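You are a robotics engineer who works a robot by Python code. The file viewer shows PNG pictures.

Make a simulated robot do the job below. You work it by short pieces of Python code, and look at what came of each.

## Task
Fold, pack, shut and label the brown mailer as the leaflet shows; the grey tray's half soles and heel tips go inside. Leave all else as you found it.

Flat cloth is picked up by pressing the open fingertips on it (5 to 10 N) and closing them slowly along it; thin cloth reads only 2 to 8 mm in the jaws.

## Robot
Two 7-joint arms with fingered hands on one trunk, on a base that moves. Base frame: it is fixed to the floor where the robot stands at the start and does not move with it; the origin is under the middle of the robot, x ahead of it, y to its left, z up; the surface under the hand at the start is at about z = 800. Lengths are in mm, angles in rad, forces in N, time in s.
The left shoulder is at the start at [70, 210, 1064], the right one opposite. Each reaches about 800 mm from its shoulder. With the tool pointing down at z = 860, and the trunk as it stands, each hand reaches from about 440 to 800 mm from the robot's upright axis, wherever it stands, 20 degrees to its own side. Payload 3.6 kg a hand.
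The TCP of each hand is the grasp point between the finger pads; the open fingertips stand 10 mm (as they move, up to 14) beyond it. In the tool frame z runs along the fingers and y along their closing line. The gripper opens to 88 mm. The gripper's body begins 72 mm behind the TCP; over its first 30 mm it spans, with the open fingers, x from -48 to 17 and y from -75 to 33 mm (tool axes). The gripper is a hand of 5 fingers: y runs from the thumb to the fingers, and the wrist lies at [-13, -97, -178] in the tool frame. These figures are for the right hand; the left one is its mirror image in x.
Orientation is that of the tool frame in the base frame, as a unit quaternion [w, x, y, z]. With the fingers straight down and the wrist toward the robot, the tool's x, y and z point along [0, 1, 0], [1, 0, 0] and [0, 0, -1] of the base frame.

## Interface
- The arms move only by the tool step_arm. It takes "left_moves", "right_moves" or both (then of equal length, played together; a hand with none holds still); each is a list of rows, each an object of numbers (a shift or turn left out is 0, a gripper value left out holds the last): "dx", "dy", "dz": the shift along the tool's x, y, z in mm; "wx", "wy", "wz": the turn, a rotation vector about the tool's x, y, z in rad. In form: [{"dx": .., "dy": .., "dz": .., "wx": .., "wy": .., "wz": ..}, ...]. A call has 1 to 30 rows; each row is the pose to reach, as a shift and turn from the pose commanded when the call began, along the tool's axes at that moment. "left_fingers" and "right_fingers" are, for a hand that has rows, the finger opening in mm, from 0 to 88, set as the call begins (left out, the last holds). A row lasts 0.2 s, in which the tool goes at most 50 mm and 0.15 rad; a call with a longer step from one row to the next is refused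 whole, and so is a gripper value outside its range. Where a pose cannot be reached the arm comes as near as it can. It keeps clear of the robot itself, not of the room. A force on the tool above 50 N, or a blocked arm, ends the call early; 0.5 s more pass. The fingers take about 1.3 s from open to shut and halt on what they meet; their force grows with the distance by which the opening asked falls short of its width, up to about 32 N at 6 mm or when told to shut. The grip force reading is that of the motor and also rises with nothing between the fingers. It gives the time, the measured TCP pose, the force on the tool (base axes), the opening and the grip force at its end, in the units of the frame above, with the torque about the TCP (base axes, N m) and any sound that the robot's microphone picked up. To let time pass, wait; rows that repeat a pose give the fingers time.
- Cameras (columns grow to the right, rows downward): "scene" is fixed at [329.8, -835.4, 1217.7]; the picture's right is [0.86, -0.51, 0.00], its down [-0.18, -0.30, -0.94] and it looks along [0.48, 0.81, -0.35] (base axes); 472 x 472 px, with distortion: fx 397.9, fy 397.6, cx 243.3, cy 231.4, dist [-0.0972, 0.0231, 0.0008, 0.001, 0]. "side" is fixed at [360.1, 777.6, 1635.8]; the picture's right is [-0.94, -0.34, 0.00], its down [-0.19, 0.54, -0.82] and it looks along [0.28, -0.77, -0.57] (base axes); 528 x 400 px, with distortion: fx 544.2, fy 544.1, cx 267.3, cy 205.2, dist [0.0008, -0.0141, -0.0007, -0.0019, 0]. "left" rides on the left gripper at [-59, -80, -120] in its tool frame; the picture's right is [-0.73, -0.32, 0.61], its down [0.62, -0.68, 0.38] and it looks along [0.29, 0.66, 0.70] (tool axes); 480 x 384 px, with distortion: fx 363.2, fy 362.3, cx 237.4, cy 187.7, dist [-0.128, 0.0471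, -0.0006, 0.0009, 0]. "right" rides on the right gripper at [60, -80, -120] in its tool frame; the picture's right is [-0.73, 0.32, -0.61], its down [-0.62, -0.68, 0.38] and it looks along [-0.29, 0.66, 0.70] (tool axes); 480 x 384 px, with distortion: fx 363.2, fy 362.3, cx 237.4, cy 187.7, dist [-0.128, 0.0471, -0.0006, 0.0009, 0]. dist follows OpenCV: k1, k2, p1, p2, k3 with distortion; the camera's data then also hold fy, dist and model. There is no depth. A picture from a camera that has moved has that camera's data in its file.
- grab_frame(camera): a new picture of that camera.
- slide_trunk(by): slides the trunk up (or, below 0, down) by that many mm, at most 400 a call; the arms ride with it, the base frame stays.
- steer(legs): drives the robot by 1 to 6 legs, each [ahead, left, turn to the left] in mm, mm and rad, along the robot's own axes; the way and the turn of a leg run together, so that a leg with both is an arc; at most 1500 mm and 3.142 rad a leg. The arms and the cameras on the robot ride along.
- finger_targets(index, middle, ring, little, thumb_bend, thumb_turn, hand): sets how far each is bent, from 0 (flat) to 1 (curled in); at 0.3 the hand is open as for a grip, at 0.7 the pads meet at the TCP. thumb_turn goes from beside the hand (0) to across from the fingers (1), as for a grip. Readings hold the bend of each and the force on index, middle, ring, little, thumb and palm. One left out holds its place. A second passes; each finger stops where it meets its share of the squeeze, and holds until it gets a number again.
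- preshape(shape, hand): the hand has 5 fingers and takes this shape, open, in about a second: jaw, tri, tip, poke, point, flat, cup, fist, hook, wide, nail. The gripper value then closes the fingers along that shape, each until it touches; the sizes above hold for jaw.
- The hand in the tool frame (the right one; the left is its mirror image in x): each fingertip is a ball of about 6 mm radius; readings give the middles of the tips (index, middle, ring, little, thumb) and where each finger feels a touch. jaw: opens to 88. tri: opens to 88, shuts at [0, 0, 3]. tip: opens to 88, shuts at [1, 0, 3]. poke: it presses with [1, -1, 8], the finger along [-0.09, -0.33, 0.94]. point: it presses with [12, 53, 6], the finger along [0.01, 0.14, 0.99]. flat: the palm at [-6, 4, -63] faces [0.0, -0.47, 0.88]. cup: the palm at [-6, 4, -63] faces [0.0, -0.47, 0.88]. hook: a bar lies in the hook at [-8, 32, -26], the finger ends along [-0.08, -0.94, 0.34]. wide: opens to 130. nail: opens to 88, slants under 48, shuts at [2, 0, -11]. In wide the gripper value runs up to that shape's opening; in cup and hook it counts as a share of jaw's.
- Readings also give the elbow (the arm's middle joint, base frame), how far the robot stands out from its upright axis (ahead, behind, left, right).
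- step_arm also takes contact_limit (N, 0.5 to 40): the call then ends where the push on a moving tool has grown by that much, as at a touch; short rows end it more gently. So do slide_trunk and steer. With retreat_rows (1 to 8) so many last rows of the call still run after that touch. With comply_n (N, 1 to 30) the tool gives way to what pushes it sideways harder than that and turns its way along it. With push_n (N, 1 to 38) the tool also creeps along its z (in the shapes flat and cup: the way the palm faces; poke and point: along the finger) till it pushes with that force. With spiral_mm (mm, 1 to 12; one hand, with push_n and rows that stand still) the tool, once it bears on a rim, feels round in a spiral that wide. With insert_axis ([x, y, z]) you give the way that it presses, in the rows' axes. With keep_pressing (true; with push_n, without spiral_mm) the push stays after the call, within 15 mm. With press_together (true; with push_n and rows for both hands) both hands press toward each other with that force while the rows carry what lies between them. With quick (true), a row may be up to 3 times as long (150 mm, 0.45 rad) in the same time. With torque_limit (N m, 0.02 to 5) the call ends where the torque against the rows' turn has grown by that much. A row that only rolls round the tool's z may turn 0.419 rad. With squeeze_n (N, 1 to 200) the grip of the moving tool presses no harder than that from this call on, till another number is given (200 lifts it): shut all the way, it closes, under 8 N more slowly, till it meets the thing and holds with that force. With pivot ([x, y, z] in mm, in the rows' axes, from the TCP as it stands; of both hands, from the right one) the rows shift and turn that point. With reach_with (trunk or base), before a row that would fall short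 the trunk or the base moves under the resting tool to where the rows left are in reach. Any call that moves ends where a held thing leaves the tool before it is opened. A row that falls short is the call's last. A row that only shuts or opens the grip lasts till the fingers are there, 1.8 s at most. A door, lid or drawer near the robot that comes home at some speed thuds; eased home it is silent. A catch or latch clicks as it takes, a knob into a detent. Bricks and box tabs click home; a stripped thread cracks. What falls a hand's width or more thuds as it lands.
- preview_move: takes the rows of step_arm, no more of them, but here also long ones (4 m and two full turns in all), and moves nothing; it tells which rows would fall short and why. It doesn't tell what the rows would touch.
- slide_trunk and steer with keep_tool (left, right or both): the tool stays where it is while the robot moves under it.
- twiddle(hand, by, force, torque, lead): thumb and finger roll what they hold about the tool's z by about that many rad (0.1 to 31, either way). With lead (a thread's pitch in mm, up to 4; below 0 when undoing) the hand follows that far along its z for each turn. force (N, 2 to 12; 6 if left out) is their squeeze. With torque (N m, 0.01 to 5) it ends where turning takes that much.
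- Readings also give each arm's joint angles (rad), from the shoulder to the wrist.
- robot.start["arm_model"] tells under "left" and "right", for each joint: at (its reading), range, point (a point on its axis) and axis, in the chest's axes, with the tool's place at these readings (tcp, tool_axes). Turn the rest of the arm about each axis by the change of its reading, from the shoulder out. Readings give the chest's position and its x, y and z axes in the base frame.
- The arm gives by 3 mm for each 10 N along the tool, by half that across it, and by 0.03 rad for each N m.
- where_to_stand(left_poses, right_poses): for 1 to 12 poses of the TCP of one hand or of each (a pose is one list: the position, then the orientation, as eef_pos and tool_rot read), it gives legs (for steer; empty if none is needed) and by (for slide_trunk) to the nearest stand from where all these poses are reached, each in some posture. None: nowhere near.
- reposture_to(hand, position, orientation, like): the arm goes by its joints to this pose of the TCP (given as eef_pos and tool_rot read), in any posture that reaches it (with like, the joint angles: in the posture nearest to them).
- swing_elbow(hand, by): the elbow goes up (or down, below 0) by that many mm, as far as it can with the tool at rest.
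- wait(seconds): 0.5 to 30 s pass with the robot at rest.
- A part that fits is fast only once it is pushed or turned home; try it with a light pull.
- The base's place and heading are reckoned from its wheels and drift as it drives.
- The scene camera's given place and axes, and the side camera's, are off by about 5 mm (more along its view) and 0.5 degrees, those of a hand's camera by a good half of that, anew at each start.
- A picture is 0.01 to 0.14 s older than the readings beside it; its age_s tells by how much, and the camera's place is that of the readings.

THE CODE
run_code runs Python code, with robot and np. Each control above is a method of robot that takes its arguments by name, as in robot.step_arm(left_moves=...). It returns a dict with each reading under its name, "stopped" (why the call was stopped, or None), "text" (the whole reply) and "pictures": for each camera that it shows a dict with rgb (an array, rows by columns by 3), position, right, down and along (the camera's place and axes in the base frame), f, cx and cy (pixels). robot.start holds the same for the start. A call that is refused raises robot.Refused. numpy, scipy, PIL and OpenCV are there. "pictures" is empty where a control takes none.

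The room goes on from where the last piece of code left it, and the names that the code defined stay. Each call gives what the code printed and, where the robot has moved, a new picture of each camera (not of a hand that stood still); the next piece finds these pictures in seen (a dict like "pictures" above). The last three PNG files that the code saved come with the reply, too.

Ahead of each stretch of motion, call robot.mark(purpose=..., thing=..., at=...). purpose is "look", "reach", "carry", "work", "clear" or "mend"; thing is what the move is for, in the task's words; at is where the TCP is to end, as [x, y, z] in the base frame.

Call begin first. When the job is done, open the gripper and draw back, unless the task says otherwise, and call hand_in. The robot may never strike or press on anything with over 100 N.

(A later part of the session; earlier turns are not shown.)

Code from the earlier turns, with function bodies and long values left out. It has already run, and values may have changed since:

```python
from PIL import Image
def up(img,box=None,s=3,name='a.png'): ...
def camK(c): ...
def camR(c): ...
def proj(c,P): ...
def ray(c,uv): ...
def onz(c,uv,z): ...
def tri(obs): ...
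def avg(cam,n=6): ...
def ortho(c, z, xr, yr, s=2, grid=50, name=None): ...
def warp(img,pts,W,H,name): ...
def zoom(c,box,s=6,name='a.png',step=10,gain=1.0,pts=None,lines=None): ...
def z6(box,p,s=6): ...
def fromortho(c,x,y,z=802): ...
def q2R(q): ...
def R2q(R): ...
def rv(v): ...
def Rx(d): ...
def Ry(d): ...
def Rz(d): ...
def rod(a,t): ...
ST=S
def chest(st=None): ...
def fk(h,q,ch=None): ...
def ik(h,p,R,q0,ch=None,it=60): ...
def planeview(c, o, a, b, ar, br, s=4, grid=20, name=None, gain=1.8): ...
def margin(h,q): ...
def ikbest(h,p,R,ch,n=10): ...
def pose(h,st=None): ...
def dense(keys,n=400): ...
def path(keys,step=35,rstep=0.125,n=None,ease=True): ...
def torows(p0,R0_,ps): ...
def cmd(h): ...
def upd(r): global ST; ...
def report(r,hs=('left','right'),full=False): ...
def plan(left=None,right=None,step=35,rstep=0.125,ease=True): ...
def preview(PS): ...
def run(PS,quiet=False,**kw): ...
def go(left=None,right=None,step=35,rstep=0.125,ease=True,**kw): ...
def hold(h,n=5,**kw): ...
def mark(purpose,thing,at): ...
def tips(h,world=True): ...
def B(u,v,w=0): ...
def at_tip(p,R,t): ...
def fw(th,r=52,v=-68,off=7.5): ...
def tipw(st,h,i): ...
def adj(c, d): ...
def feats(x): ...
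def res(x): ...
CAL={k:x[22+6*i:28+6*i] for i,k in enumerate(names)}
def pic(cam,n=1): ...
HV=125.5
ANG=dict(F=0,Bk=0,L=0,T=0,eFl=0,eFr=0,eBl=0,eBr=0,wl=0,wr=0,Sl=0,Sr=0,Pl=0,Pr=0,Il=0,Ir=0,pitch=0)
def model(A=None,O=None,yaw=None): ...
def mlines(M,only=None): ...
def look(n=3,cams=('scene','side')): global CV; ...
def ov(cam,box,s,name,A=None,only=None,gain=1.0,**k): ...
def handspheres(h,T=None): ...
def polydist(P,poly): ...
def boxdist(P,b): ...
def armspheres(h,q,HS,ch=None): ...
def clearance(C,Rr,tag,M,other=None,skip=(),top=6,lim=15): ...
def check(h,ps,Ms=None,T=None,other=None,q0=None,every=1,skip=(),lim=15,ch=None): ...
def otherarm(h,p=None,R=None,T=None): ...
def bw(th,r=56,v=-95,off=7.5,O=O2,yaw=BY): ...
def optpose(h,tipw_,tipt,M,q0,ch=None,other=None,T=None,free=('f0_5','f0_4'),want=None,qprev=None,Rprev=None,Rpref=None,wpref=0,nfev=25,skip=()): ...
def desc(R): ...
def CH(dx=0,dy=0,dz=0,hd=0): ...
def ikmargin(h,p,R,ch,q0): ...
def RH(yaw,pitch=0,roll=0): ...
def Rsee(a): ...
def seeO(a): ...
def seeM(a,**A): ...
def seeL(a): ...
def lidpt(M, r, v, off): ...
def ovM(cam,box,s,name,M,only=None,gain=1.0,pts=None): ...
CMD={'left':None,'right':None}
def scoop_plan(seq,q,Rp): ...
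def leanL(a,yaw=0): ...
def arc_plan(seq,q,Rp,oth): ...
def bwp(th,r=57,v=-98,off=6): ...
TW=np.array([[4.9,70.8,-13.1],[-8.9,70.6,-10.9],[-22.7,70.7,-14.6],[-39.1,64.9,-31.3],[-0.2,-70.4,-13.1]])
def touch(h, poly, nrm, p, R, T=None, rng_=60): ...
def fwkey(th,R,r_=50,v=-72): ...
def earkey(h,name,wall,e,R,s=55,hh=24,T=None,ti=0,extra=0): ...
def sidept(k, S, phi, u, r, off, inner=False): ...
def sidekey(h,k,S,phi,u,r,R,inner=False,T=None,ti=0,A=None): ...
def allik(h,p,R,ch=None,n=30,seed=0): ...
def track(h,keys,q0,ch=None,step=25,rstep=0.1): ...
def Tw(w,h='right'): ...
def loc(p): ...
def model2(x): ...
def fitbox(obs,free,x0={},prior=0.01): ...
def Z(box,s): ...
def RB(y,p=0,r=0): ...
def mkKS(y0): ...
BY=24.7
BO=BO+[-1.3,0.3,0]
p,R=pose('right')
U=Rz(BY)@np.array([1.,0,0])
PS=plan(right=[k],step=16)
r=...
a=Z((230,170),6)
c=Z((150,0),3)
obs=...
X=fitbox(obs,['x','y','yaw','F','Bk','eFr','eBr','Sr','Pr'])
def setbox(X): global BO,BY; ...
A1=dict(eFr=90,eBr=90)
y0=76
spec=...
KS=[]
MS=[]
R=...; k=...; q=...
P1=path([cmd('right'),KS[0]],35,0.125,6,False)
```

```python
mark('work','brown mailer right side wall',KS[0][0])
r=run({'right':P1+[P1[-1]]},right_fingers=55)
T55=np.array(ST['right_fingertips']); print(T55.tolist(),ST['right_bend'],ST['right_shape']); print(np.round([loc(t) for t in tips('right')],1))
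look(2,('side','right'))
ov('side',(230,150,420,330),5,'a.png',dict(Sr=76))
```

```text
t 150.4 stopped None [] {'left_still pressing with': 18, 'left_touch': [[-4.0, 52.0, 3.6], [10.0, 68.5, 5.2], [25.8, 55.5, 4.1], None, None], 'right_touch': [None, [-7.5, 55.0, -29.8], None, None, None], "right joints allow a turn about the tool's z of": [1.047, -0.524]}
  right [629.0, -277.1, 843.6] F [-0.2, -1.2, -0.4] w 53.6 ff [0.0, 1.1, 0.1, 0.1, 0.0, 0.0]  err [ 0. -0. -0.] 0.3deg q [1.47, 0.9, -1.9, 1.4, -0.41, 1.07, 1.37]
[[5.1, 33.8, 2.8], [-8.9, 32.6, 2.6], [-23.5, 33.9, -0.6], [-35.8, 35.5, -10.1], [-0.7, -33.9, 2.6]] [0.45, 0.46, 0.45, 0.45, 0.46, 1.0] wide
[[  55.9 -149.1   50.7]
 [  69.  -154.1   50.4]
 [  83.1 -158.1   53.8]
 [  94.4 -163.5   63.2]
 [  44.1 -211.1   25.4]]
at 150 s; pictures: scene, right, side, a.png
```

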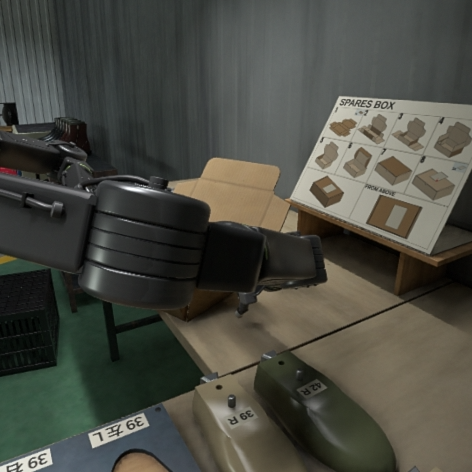

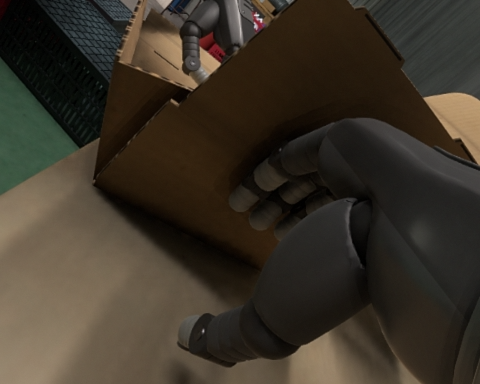

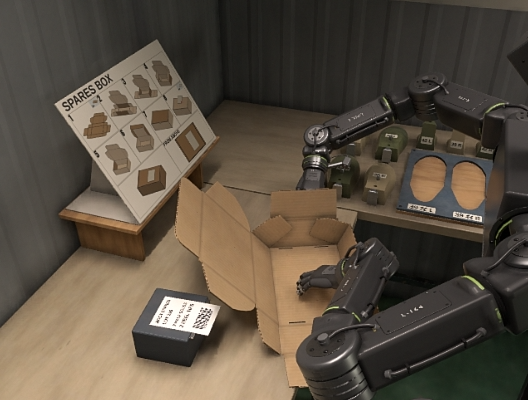

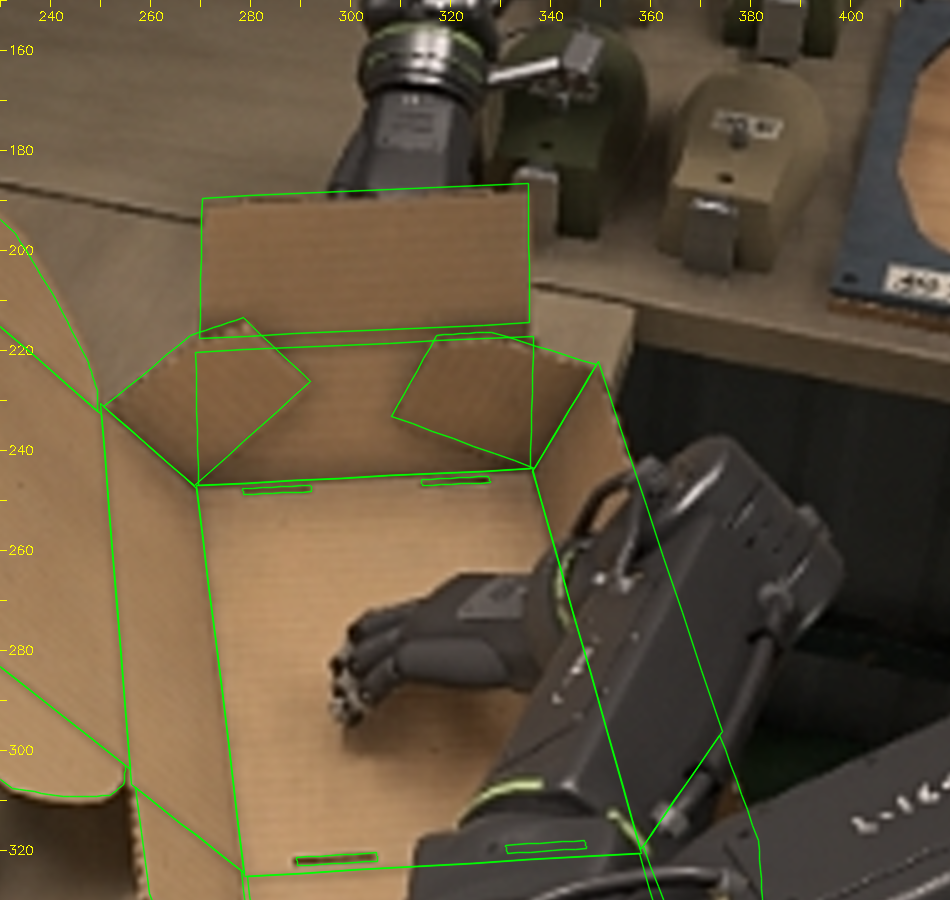

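```python
_Tw=Tw
def Tw(w,h='right'):
    ws=[0,55,88,130]
    TT=np.array([[[5,6,3],[-9,6,3],[-23,6,0],[-36,8,-10],[0,-7,3]],[[5,33.5,2.8],[-9,33.5,2.8],[-23,33.5,-0.4],[-36,35.5,-10],[0,-33.9,2.6]],[[5,49,2],[-9,50,3],[-23,50,0],[-36,48,-16],[0,-50,1]],np.array(TW)],float)
    T=np.array([[np.interp(w,ws,TT[:,i,j]) for j in range(3)] for i in range(5)])
    if h=='left': T[:,0]*=-1
    return T
spec=[(87,0,60,58,RB(y0,-32),0,A1,55),(90,6,62,15,RB(y0,-40),1,A1,55),(90,20,65,24,RB(y0+1,-43),1,A1,55),(90,32,67,34,RB(y0+2,-42),1,A1,55)]
KS=[]
for S_,phi,u,r_,R,inn,A,w in spec:
    k,tg,M=sidekey('right','r',S_,phi,u,r_,R,inn,T55,0,A); KS.append(k)
    print(S_,phi,tg,'tips',np.round([loc(k[0]+R@t) for t in T55[[0,2,4]]]).tolist())
mark('work','brown mailer right inner wall',KS[-1][0])
r=go(right=KS,step=16,rstep=0.1,contact_limit=9)
print(np.round([loc(t) for t in tips('right')],1),ST['left_ft_force'])
look(2,('side','right','left','scene'))
A=dict(Sr=86,Pr=32,Ir=32,eFr=100,eBr=115)
ov('side',(230,170,380,290),6,'a.png',A,gain=1.3)
ov('right',(0,0,480,384),2,'c.png',A,gain=1.8)
```

```text
87 0 f0_5 tips [[60.0, -136.0, 58.0], [87.0, -145.0, 60.0], [52.0, -193.0, 22.0]]
90 6 f0_5 tips [[62.0, -129.0, 93.0], [89.0, -138.0, 95.0], [55.0, -181.0, 49.0]]
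90 20 f0_5 tips [[65.0, -113.0, 99.0], [92.0, -122.0, 102.0], [59.0, -163.0, 53.0]]
90 32 f0_5 tips [[67.0, -95.0, 97.0], [95.0, -103.0, 100.0], [62.0, -145.0, 52.0]]
t 154.5 stopped None [] {'left_still pressing with': 18, 'left_touch': [[-4.5, 53.4, 3.8], [10.3, 69.0, 5.4], [25.4, 55.1, 4.3], None, None], 'right_touch': [[8.4, 37.2, 9.2], None, None, None, None], "right joints allow a turn about the tool's z of": [1.571, -0.349]}
  right [617.8, -218.6, 880.6] F [0.5, -2.7, 0.4] w 54.9 ff [2.8, 0.0, 0.0, 0.0, 0.0, 0.1]  err [ 0.1 -1.8  1. ] 0.2deg q [1.32, 0.84, -1.73, 1.36, -0.16, 1.19, 1.24]
[[  66.8  -94.9   98.9]
 [  79.8 -100.2   97.5]
 [  93.9 -104.5  100.8]
 [ 104.8 -112.1  109. ]
 [  61.5 -146.8   53. ]] [3.7, 3.1, 18.1]
at 154 s; pictures: scene, right, side, a.png, c.png
```

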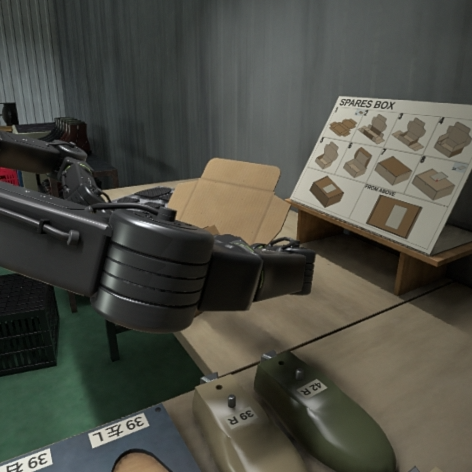

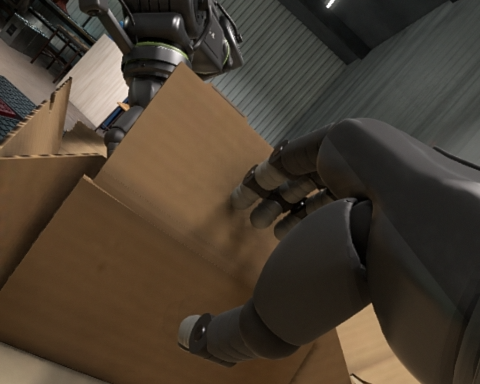

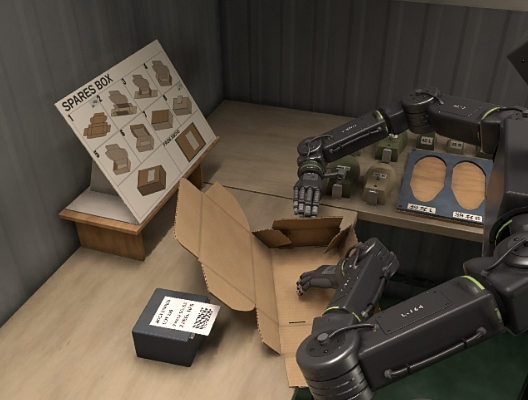

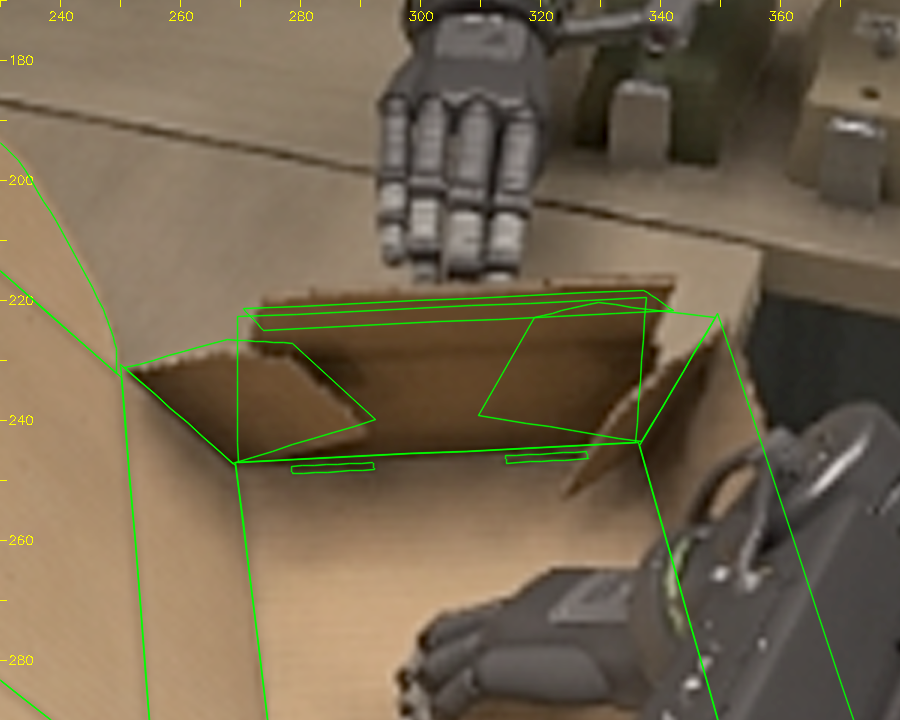

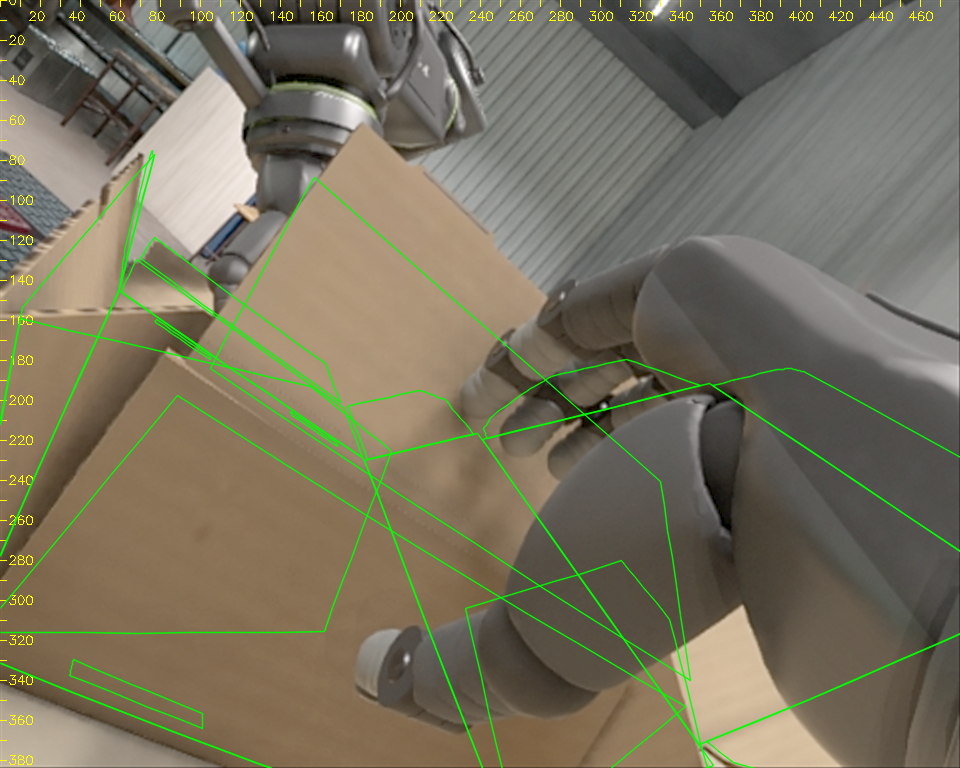

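```python
look(3,('side','right','left','scene'))
zoom(CV['side'],(240,200,370,270),7.5,'a.png',gain=1.6)
zoom(CV['right'],(0,40,300,384),2.8,'c.png',gain=1.5)
Image.fromarray(CV['left']['rgb']).resize((960,768),Image.BICUBIC).save('b.png')
print(ST['right_ft_force'],ST['right_ft_torque'])
```

```text
[0.5, -2.7, 0.4] [0.09, 0.04, 0.03]
at 154 s; pictures: a.png, c.png, b.png
```

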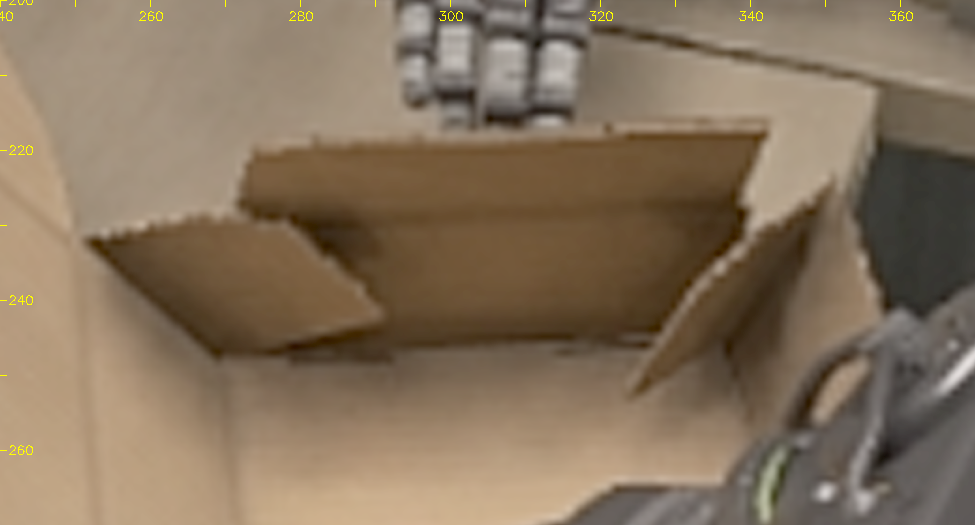

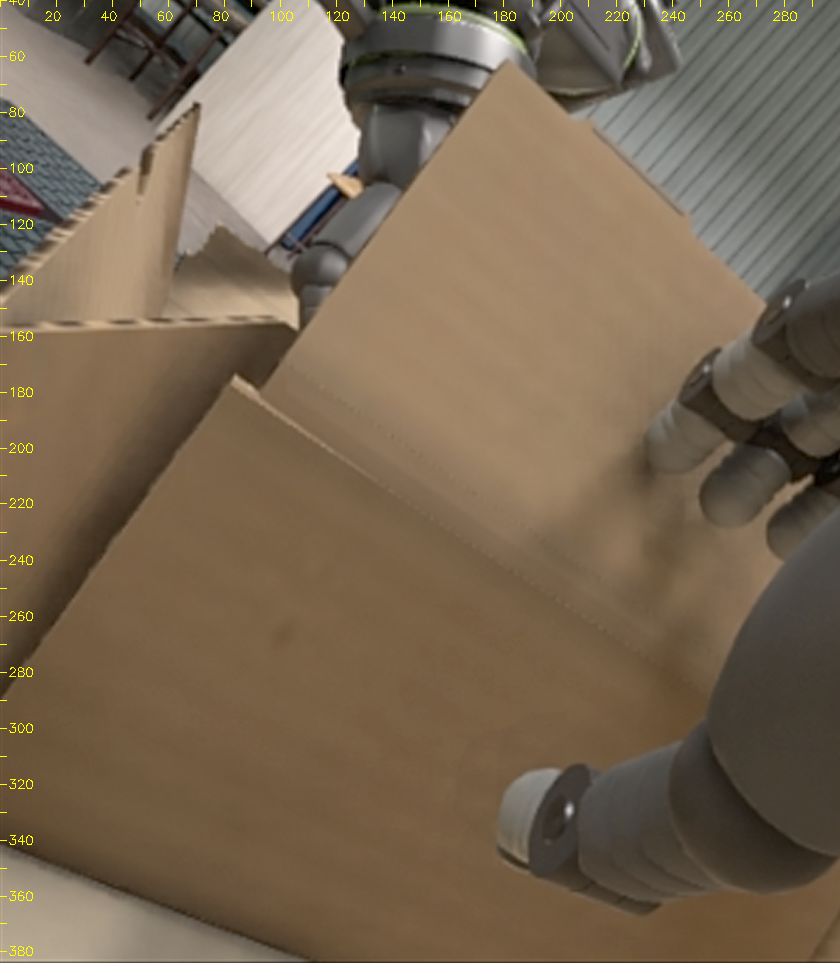

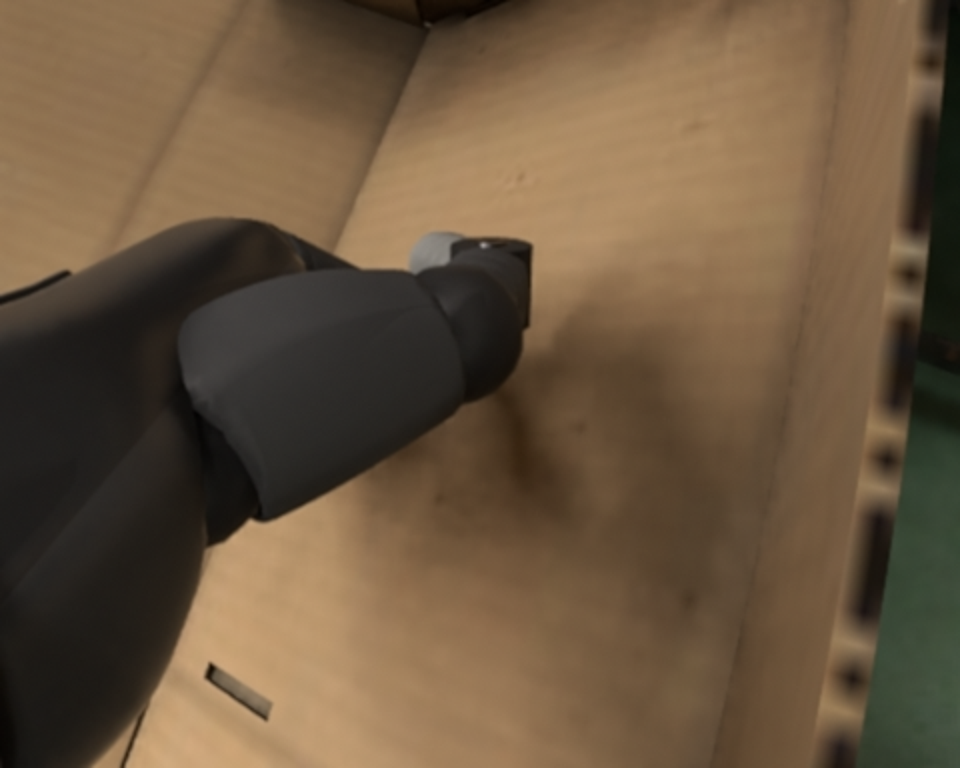

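```python
a=Z((240,200),7.5); c=Z((0,40),2.8)
obs=[('side','slot1r',None,a(342,360)),('side','base',2,a(222,356)),
('side','Ir',1,a(769,126)),('side','Ir',2,a(253,154)),('side','Sr',1,a(747,210)),
('side','eBr',2,a(294,226)),('side','eBr',1,a(388,319)),('side','eFr',2,a(668,322)),('side','eFr',1,a(631,396)),('side','F',2,a(833,180)),('side','Bk',2,a(84,240)),
('right','Ir',1,c(508,60)),('right','Sr',1,c(238,378)),('right','eFl',3,c(197,104)),('right','Il',1,c(218,226))]
X=fitbox(obs,['x','y','yaw','F','Bk','eFr','eBr','Sr','Pr','Ir'],dict(Sr=100,Pr=20,Ir=20,eFr=135,eBr=120),prior=0.05)
M=model2(X); ovM('side',(240,200,370,270),7.5,'a.png',M,gain=1.6); ovM('right',(0,40,300,384),2.8,'c.png',M,gain=1.5)
```

```text
{'x': 506.4, 'y': -129.8, 'yaw': 24.0, 'F': 64.9, 'Bk': 51.4, 'eFr': 139.2, 'eBr': 119.3, 'Sr': 107.5, 'Pr': 7.1, 'Ir': 11.3}
[[-0.2, 0.6], [-0.4, 0.1], [0.8, 0.4], [0.2, -0.3], [0.1, -0.1], [-0.4, -0.3], [0.6, 0.4], [4.4, -5.2], [-1.4, 1.1], [-0.0, -0.5], [-0.7, -1.3], [-0.5, -0.9], [1.2, 0.1], [1.4, -0.7], [0.3, -0.6]]
at 154 s; pictures: a.png, c.png
```

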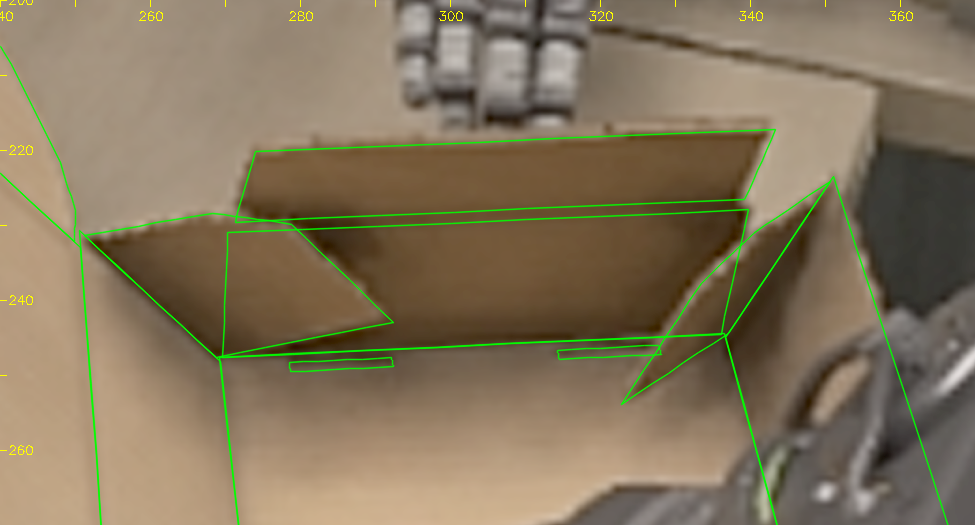

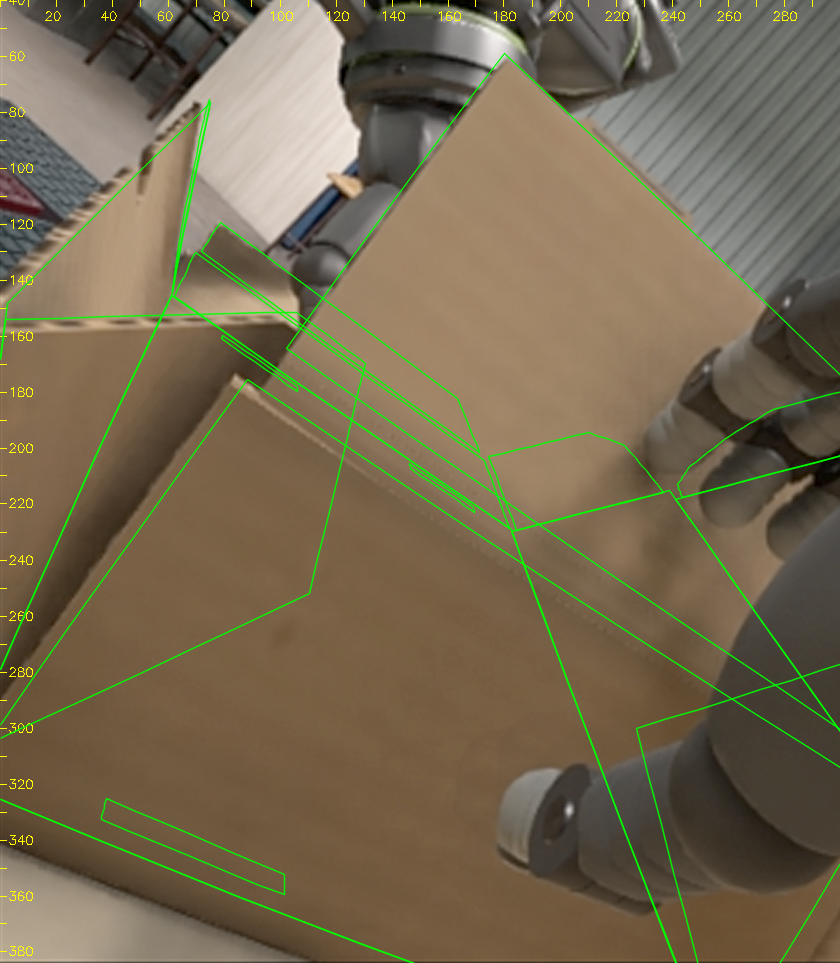

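```python
setbox(dict(X,x=506.8,y=-131.3,yaw=24.1))
from scipy.optimize import minimize
def simflap(pathtip,q0,qmax0,law,mu=0.46,thumb=None,ear=1.0,verbose=6):
    k0,My,mf=law; q=np.array(q0,float); qm=np.array(qmax0,float); N=0; rprev=None; out=[]
    def geo(q):
        t=np.radians(np.cumsum(q)); d=np.c_[-np.cos(t),np.sin(t)]; o=69.5*d[0]+7*d[1]; n=np.array([-d[2,1],d[2,0]]); n0=np.array([-d[0,1],d[0,0]])
        return o,d[2],n,d[0],n0
    def Ec(th,m):
        Mm=min(k0*m,My); rest=max(0,m-82)*1.0+min(m,82)*0.05; k=Mm/max(m-rest,1e-3)
        if th<=m: return 0.5*k*(th-rest)**2
        e=0.5*k*(m-rest)**2; ty=max(m,My/k0)
        if th<=ty: return e+0.5*k0*(th*th-m*m)
        return e+0.5*k0*(ty*ty-m*m)+My*(th-ty)
    for i,c in enumerate(pathtip):
        qp=q.copy()
        if rprev is None: o,d,n,_,_=geo(q); rprev=(c-o)@d
        for it in range(4):
            def E(x):
                o,d,n,d0,n0=geo(x); pen=max(0,7.5-(c-o)@n); r=(c-o)@d
                e=sum(Ec(x[j],qm[j])+mf*np.sqrt((x[j]-qp[j])**2+0.01) for j in range(3))*np.pi/180*1000
                e+=ear*(0.5*0.003*max(0,x[0]-80)**2)*np.pi/180*1000
                e+=0.5*10*pen**2+mu*N*np.sqrt((r-rprev)**2+0.01)
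                if thumb is not None and thumb[i][1]<72: e+=0.5*10*max(0,7.5-thumb[i]@n0)**2
                return e
            q=minimize(E,q,method='BFGS',options=dict(gtol=1e-3)).x
            o,d,n,_,_=geo(q); N=0.4*N+0.6*10*max(0,7.5-(c-o)@n)
        rprev=(c-o)@d; qm=np.maximum(qm,q); out.append(np.r_[c,q[0],q[1]+q[2],rprev,N])
    out=np.array(out)
    if verbose: print(np.round(out[np.linspace(0,len(out)-1,verbose).astype(int)]).astype(int).tolist())
    return out,q,qm
def dens(P,st=2.0):
    P=np.array(P,float); return np.concatenate([np.linspace(a,b,max(2,int(np.linalg.norm(b-a)/st)),endpoint=False) for a,b in zip(P[:-1],P[1:])]+[P[-1:]])
laws={'A':(0.0021,0.18,0.023),'B':(0.006,0.16,0.02),'C':(0.005,0.11,0.018)}
st={}
for n,l in laws.items():
    print(n); o,q,qm=simflap(dens([(-7.5,80),(-3.5,93),(12.5,99),(30.6,98.9)]),[90,0,0],[90,1,1],l,verbose=4); st[n]=(q,qm)
```

```text
A
[[-8, 80, 90, 0, 3, 2], [-2, 94, 89, 21, 16, 2], [15, 99, 90, 43, 25, 2], [31, 99, 91, 58, 34, 2]]
B
[[-8, 80, 90, 0, 3, 2], [-2, 94, 91, 10, 16, 2], [15, 99, 98, 15, 23, 2], [31, 99, 106, 19, 26, 2]]
C
[[-8, 80, 90, 0, 3, 2], [-2, 94, 92, 8, 16, 2], [15, 99, 99, 13, 23, 2], [31, 99, 106, 17, 26, 2]]
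at 154 s; pictures: none, as the robot has not moved
```

```python
cands={'p1':[(30.6,98.9),(22,118),(22,130),(38,124),(48,110),(50,96),(48,84)],
       'p2':[(30.6,98.9),(20,115),(16,132),(30,126),(40,112),(44,98),(44,86)],
       'p3':[(30.6,98.9),(28,120),(32,130),(46,118),(54,102),(54,88)]}
for cn,P in cands.items():
    for n in ('B','C'):
        print(cn,n,end=' '); simflap(dens(P,2.5),*st[n],laws[n],verbose=9)
```

```text
p1 B [[31, 99, 106, 19, 26, 2], [26, 108, 101, 19, 35, 2], [22, 118, 96, 20, 43, 1], [22, 130, 94, 20, 56, 1], [33, 126, 95, 28, 55, 2], [41, 119, 98, 33, 52, 2], [48, 110, 102, 36, 46, 3], [50, 99, 107, 37, 36, 3], [48, 84, 115, 37, 20, 5]]
p1 C [[31, 99, 106, 18, 26, 2], [26, 108, 101, 18, 35, 1], [22, 118, 97, 18, 43, 1], [22, 130, 94, 18, 55, 1], [33, 126, 96, 26, 55, 1], [41, 119, 100, 30, 51, 2], [48, 110, 104, 33, 45, 2], [50, 99, 109, 34, 35, 3], [48, 84, 116, 34, 20, 4]]
p2 B [[31, 99, 106, 19, 26, 2], [25, 108, 100, 19, 34, 2], [19, 118, 95, 20, 43, 1], [17, 129, 92, 20, 54, 1], [25, 128, 93, 26, 55, 2], [33, 121, 96, 29, 51, 2], [40, 112, 101, 31, 44, 3], [43, 101, 106, 33, 34, 3], [44, 86, 113, 32, 19, 4]]
p2 C [[31, 99, 106, 18, 26, 2], [25, 108, 100, 18, 34, 1], [19, 118, 96, 18, 43, 1], [17, 129, 93, 18, 54, 1], [25, 128, 94, 23, 55, 1], [33, 121, 97, 26, 50, 2], [40, 112, 102, 28, 43, 2], [43, 101, 107, 29, 34, 3], [44, 86, 114, 30, 19, 3]]
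p3 B [[31, 99, 106, 19, 26, 2], [30, 107, 103, 19, 34, 2], [28, 117, 99, 20, 44, 1], [31, 128, 98, 21, 55, 1], [38, 125, 97, 29, 56, 2], [46, 118, 99, 35, 53, 2], [51, 109, 103, 38, 47, 3], [54, 99, 107, 40, 39, 3], [54, 88, 113, 40, 28, 4]]
p3 C [[31, 99, 106, 18, 26, 2], [30, 107, 103, 18, 34, 1], [28, 117, 100, 18, 44, 1], [31, 128, 98, 19, 55, 1], [38, 125, 98, 27, 55, 2], [46, 118, 101, 32, 52, 2], [51, 109, 104, 34, 46, 2], [54, 99, 109, 36, 38, 3], [54, 88, 114, 36, 27, 3]]
at 154 s; pictures: none, as the robot has not moved
```

```python
def tipsh(S,th,r):
    t=np.radians([S,S+th/2,S+th]); d=np.c_[-np.cos(t),np.sin(t)]; n=np.array([-d[2,1],d[2,0]])
    return 69.5*d[0]+7*d[1]+r*d[2]+7.5*n
cands={'q1':[(104,19,32),(98,19,48),(96,19,62),(100,32,62),(103,46,62),(102,58,61),(96,70,60),(90,80,59)],
       'q2':[(104,19,32),(98,19,48),(97,19,63),(103,32,63),(107,46,63),(106,58,62),(99,70,61),(90,80,60)]}
laws['D']=(0.004,0.2,0.02); o,q,qm=simflap(dens([(-7.5,80),(-3.5,93),(12.5,99),(30.6,98.9)]),[90,0,0],[90,1,1],laws['D'],verbose=2); st['D']=(q,qm)
for cn,P in cands.items():
    PP=[(30.6,98.9)]+[tipsh(*p) for p in P]; print(np.round(PP).tolist())
    for n,e in (('B',1),('C',1),('C',0.4),('D',1)):
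        print(cn,n,e,end=' '); simflap(dens(PP,2.5),*st[n],laws[n],ear=e,verbose=9)
```

```text
[[-8, 80, 90, 1, 3, 3], [31, 99, 101, 33, 27, 2]]
[[31.0, 99.0], [31.0, 105.0], [27.0, 122.0], [29.0, 135.0], [51.0, 126.0], [69.0, 112.0], [74.0, 101.0], [68.0, 96.0], [61.0, 92.0]]
q1 B 1 [[31, 99, 106, 19, 26, 2], [29, 113, 100, 20, 40, 2], [28, 127, 96, 20, 54, 1], [34, 133, 95, 26, 62, 1], [46, 128, 98, 31, 62, 2], [57, 121, 100, 38, 62, 2], [67, 113, 103, 43, 61, 2], [74, 101, 104, 54, 59, 3], [61, 92, 104, 58, 44, 4]]
q1 C 1 [[31, 99, 106, 18, 26, 2], [29, 113, 101, 18, 40, 1], [28, 127, 97, 19, 54, 1], [34, 133, 96, 24, 62, 1], [46, 128, 99, 29, 62, 1], [57, 121, 101, 36, 61, 2], [67, 113, 104, 41, 60, 2], [74, 101, 105, 52, 58, 2], [61, 92, 91, 77, 57, 2]]
q1 C 0.4 [[31, 99, 106, 17, 26, 1], [29, 113, 101, 17, 40, 1], [28, 127, 98, 17, 53, 1], [34, 133, 97, 21, 61, 1], [46, 128, 102, 24, 60, 1], [57, 121, 106, 27, 59, 1], [67, 113, 110, 29, 57, 2], [74, 101, 116, 30, 50, 2], [61, 92, 117, 30, 35, 2]]
q1 D 1 [[31, 99, 101, 33, 27, 2], [29, 113, 95, 34, 42, 2], [28, 127, 90, 35, 57, 1], [34, 133, 88, 39, 66, 1], [46, 128, 90, 46, 67, 1], [57, 121, 92, 53, 68, 2], [67, 113, 95, 58, 69, 2], [74, 101, 94, 69, 69, 2], [61, 92, 82, 89, 68, 3]]
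[[31.0, 99.0], [31.0, 105.0], [27.0, 122.0], [31.0, 136.0], [58.0, 124.0], [78.0, 107.0], [82.0, 96.0], [74.0, 93.0], [62.0, 93.0]]
q2 B 1 [[31, 99, 106, 19, 26, 2], [29, 113, 100, 20, 40, 2], [30, 130, 96, 21, 57, 1], [39, 132, 96, 28, 63, 2], [53, 126, 100, 33, 63, 2], [66, 117, 103, 40, 63, 2], [76, 109, 106, 45, 63, 2], [79, 95, 104, 61, 61, 3], [62, 93, 90, 79, 60, 3]]
q2 C 1 [[31, 99, 106, 18, 26, 2], [29, 113, 101, 18, 40, 1], [30, 130, 97, 19, 57, 1], [39, 132, 97, 26, 63, 1], [53, 126, 101, 31, 63, 1], [66, 117, 104, 39, 63, 2], [76, 109, 107, 43, 62, 2], [79, 95, 104, 61, 61, 2], [62, 93, 89, 79, 60, 2]]
q2 C 0.4 [[31, 99, 106, 17, 26, 1], [29, 113, 101, 17, 40, 1], [30, 130, 98, 17, 57, 1], [39, 132, 99, 22, 62, 1], [53, 126, 104, 25, 61, 1], [66, 117, 109, 29, 60, 2], [76, 109, 114, 31, 58, 2], [79, 95, 120, 32, 49, 2], [62, 93, 117, 30, 36, 2]]
q2 D 1 [[31, 99, 101, 33, 27, 2], [29, 113, 95, 34, 42, 2], [30, 130, 90, 35, 60, 1], [39, 132, 89, 41, 67, 1], [53, 126, 91, 49, 69, 2], [66, 117, 94, 57, 71, 2], [76, 109, 96, 61, 72, 2], [79, 95, 94, 76, 72, 2], [62, 93, 80, 90, 72, 3]]
at 154 s; pictures: none, as the robot has not moved
```

```python
def shkey(s,h,u,R,T,ti=0,sg=-1): return at_tip(B(u,sg*(HV-s),h),R,T[ti])
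T78=Tw(78)
K=[shkey(*tipsh(*p),u,R,T78) for p,u,R in (((98,19,46),67,RB(79,-38)),((96,19,61),67,RB(80,-33)),((100,32,61),67,RB(81,-29)),((104,44,61),67,RB(82,-27)))]
for k in K: print(np.round([loc(k[0]+k[1]@t) for t in T78[[0,1,4]]]).tolist())
PS=plan(right=K,step=16,rstep=0.08); preview(PS)
check('right',K[-1:],model(dict(Sr=104,Pr=22,Ir=22)),T78,otherarm('left'),lim=30)
mark('work','brown mailer right inner wall',K[-1][0])
r=run(PS,right_fingers=78)
print(np.round([loc(t) for t in tips('right')],1),ST['left_ft_force'])
look(2,('side','right'))
A=dict(Sr=104,Pr=22,Ir=22)
ov('side',(240,200,370,270),7.5,'a.png',A,gain=1.6)
ov('right',(0,0,480,384),2,'c.png',A,gain=1.6,only=('Sr','Ir','eFr','F'))
```

```text
[[67.0, -100.0, 120.0], [81.0, -101.0, 120.0], [58.0, -170.0, 65.0]]
[[67.0, -97.0, 134.0], [81.0, -99.0, 134.0], [59.0, -173.0, 86.0]]
[[67.0, -75.0, 125.0], [81.0, -76.0, 125.0], [60.0, -154.0, 82.0]]
[[67.0, -57.0, 112.0], [81.0, -58.0, 111.0], [61.0, -137.0, 72.0]]
7 rows; every row is in reach
right fingertips at the last pose, as now bent (base frame): [[593.0, -164.0, 910.0], [607.0, -162.0, 910.0], [621.0, -159.0, 913.0], [634.0, -158.0, 922.0], [615.0, -222.0, 880.0]]
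0 [ 607. -193.  897.] ik 0/0 m0.36 j6 [(0.5, 'Ir', 'f0_5'), (21.3, 'Sr', 'f4_5')]
t 156.5 stopped None [] {'left_still pressing with': 18, 'left_touch': [[-4.6, 53.4, 3.9], [9.3, 67.6, 5.0], [25.9, 56.0, 3.7], None, None], 'right_touch': [[6.6, 48.8, 7.7], [-6.5, 44.7, 10.0], None, None, None], "right joints allow a turn about the tool's z of": [1.222, -0.524]}
  right [607.4, -194.1, 898.6] F [1.0, -0.9, 1.9] w 76.0 ff [0.4, 2.1, 0.0, 0.1, 0.0, 0.0]  err [ 0.2 -0.8  1.9] 0.2deg q [1.53, 0.81, -1.86, 1.53, -0.36, 1.04, 1.45]
[[  67.3  -56.3  114.4]
 [  81.1  -59.2  112.6]
 [  94.3  -61.3  116. ]
 [ 104.9  -72.4  127.9]
 [  61.  -137.6   72.4]] [4.2, 1.5, 17.8]
at 157 s; pictures: scene, right, side, a.png, c.png
```

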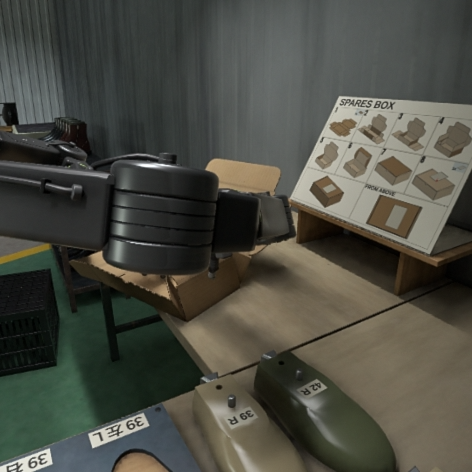

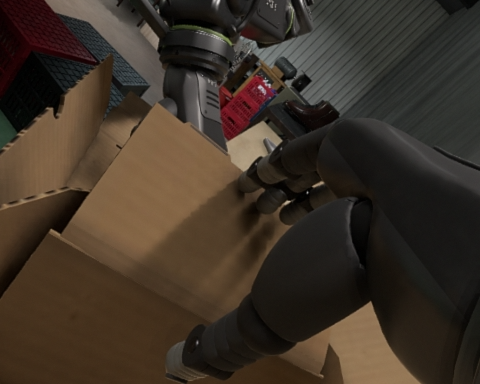

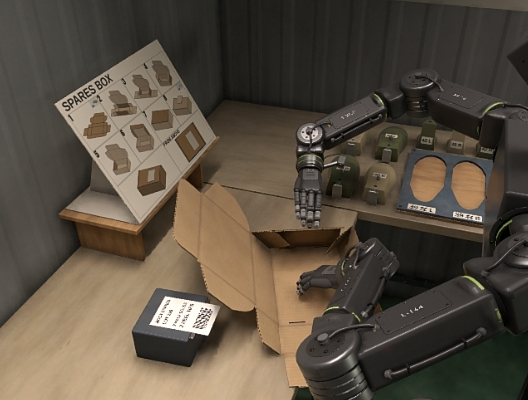

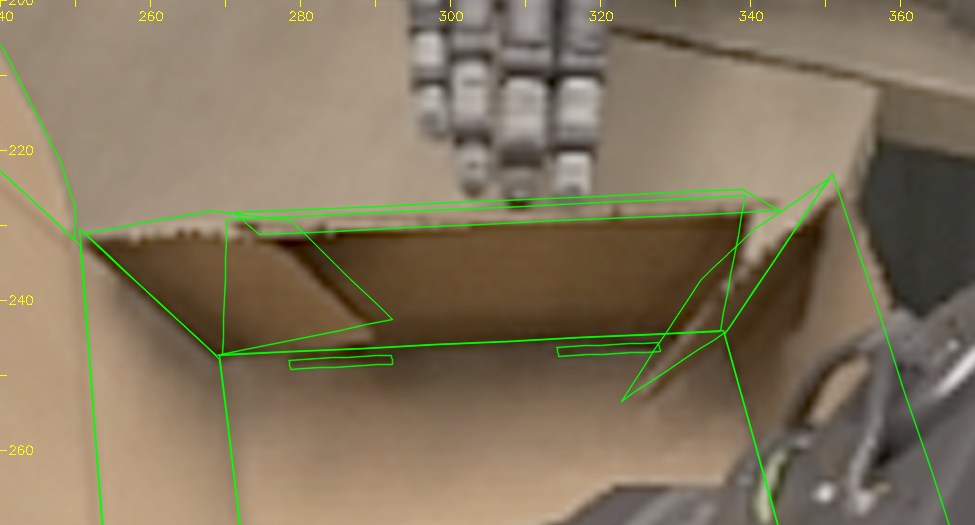

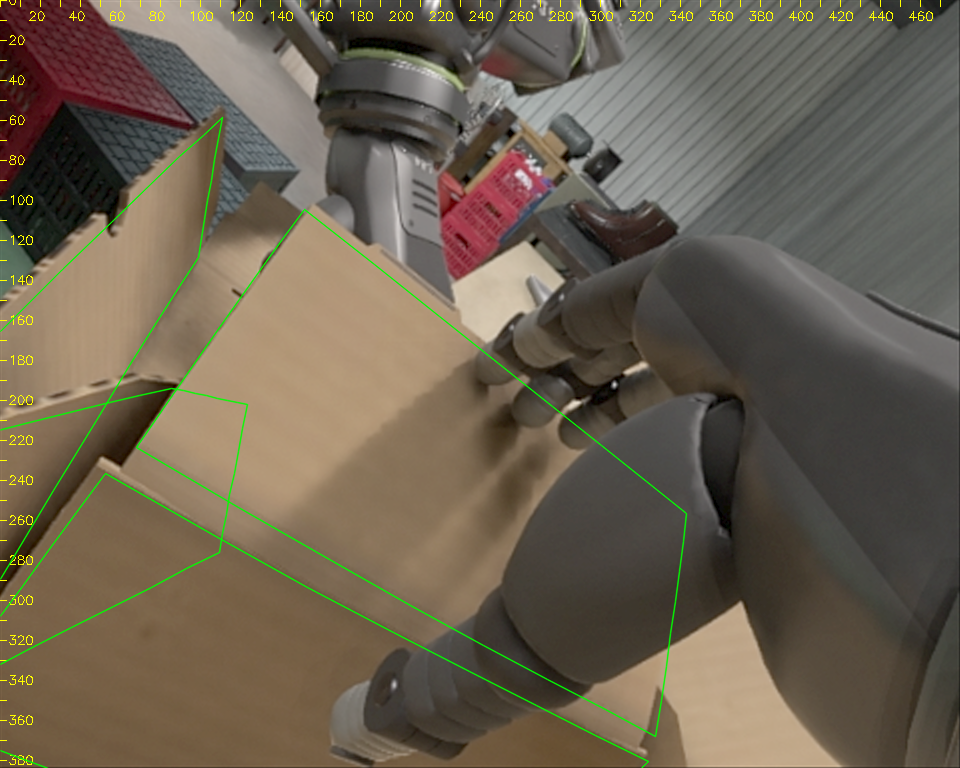

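```python
K=[shkey(*tipsh(*p),u,R,T78) for p,u,R in (((105,56,60),67,RB(83,-26)),((100,68,59),67,RB(84,-25)),((92,80,58),67,RB(85,-25)))]
for k in K: print(np.round([loc(k[0]+k[1]@t) for t in T78[[0,1,4]]]).tolist())
mark('work','brown mailer right inner wall',K[-1][0])
r=go(right=K,step=8,rstep=0.08,contact_limit=8)
print(np.round([loc(t) for t in tips('right')],1),ST['left_ft_force'])
look(2,('side','right','scene'))
A=dict(Sr=92,Pr=40,Ir=40,F=60,eFr=140,eBr=130)
ov('side',(240,200,370,270),7.5,'a.png',A,gain=1.6)
ov('right',(0,0,480,384),2,'c.png',A,gain=1.6,only=('Sr','Ir','eFr','F'))
ov('scene',(130,230,280,330),6,'b.png',A,gain=1.6,only=('Sr','Ir','eFr','F','eBr','Bk'))
```

```text
[[67.0, -48.0, 99.0], [81.0, -49.0, 99.0], [62.0, -129.0, 60.0]]
[[67.0, -52.0, 93.0], [81.0, -53.0, 93.0], [63.0, -134.0, 56.0]]
[[67.0, -62.0, 90.0], [81.0, -62.0, 90.0], [65.0, -143.0, 53.0]]
t 158.6 stopped None [] {'left_still pressing with': 18, 'left_touch': [[-3.8, 53.2, 4.0], [10.1, 67.6, 5.3], [26.6, 56.6, 3.6], None, None], 'right_touch': [None, [-5.3, 46.8, 8.6], None, None, None], "right joints allow a turn about the tool's z of": [1.222, -0.524]}
  right [610.9, -198.3, 877.6] F [1.4, -0.8, 3.1] w 76.5 ff [0.2, 3.1, 0.0, 0.1, 0.1, 0.0]  err [-0.5 -0.6  1.1] 0.3deg q [1.5, 0.76, -1.87, 1.45, -0.39, 1.1, 1.41]
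[[  67.1  -61.9   91.7]
 [  81.3  -61.9   91.5]
 [  93.8  -64.5   93.6]
 [ 105.8  -72.9  105.7]
 [  64.5 -143.9   52.8]] [4.7, 1.2, 17.6]
at 159 s; pictures: scene, right, side, a.png, c.png, b.png
```

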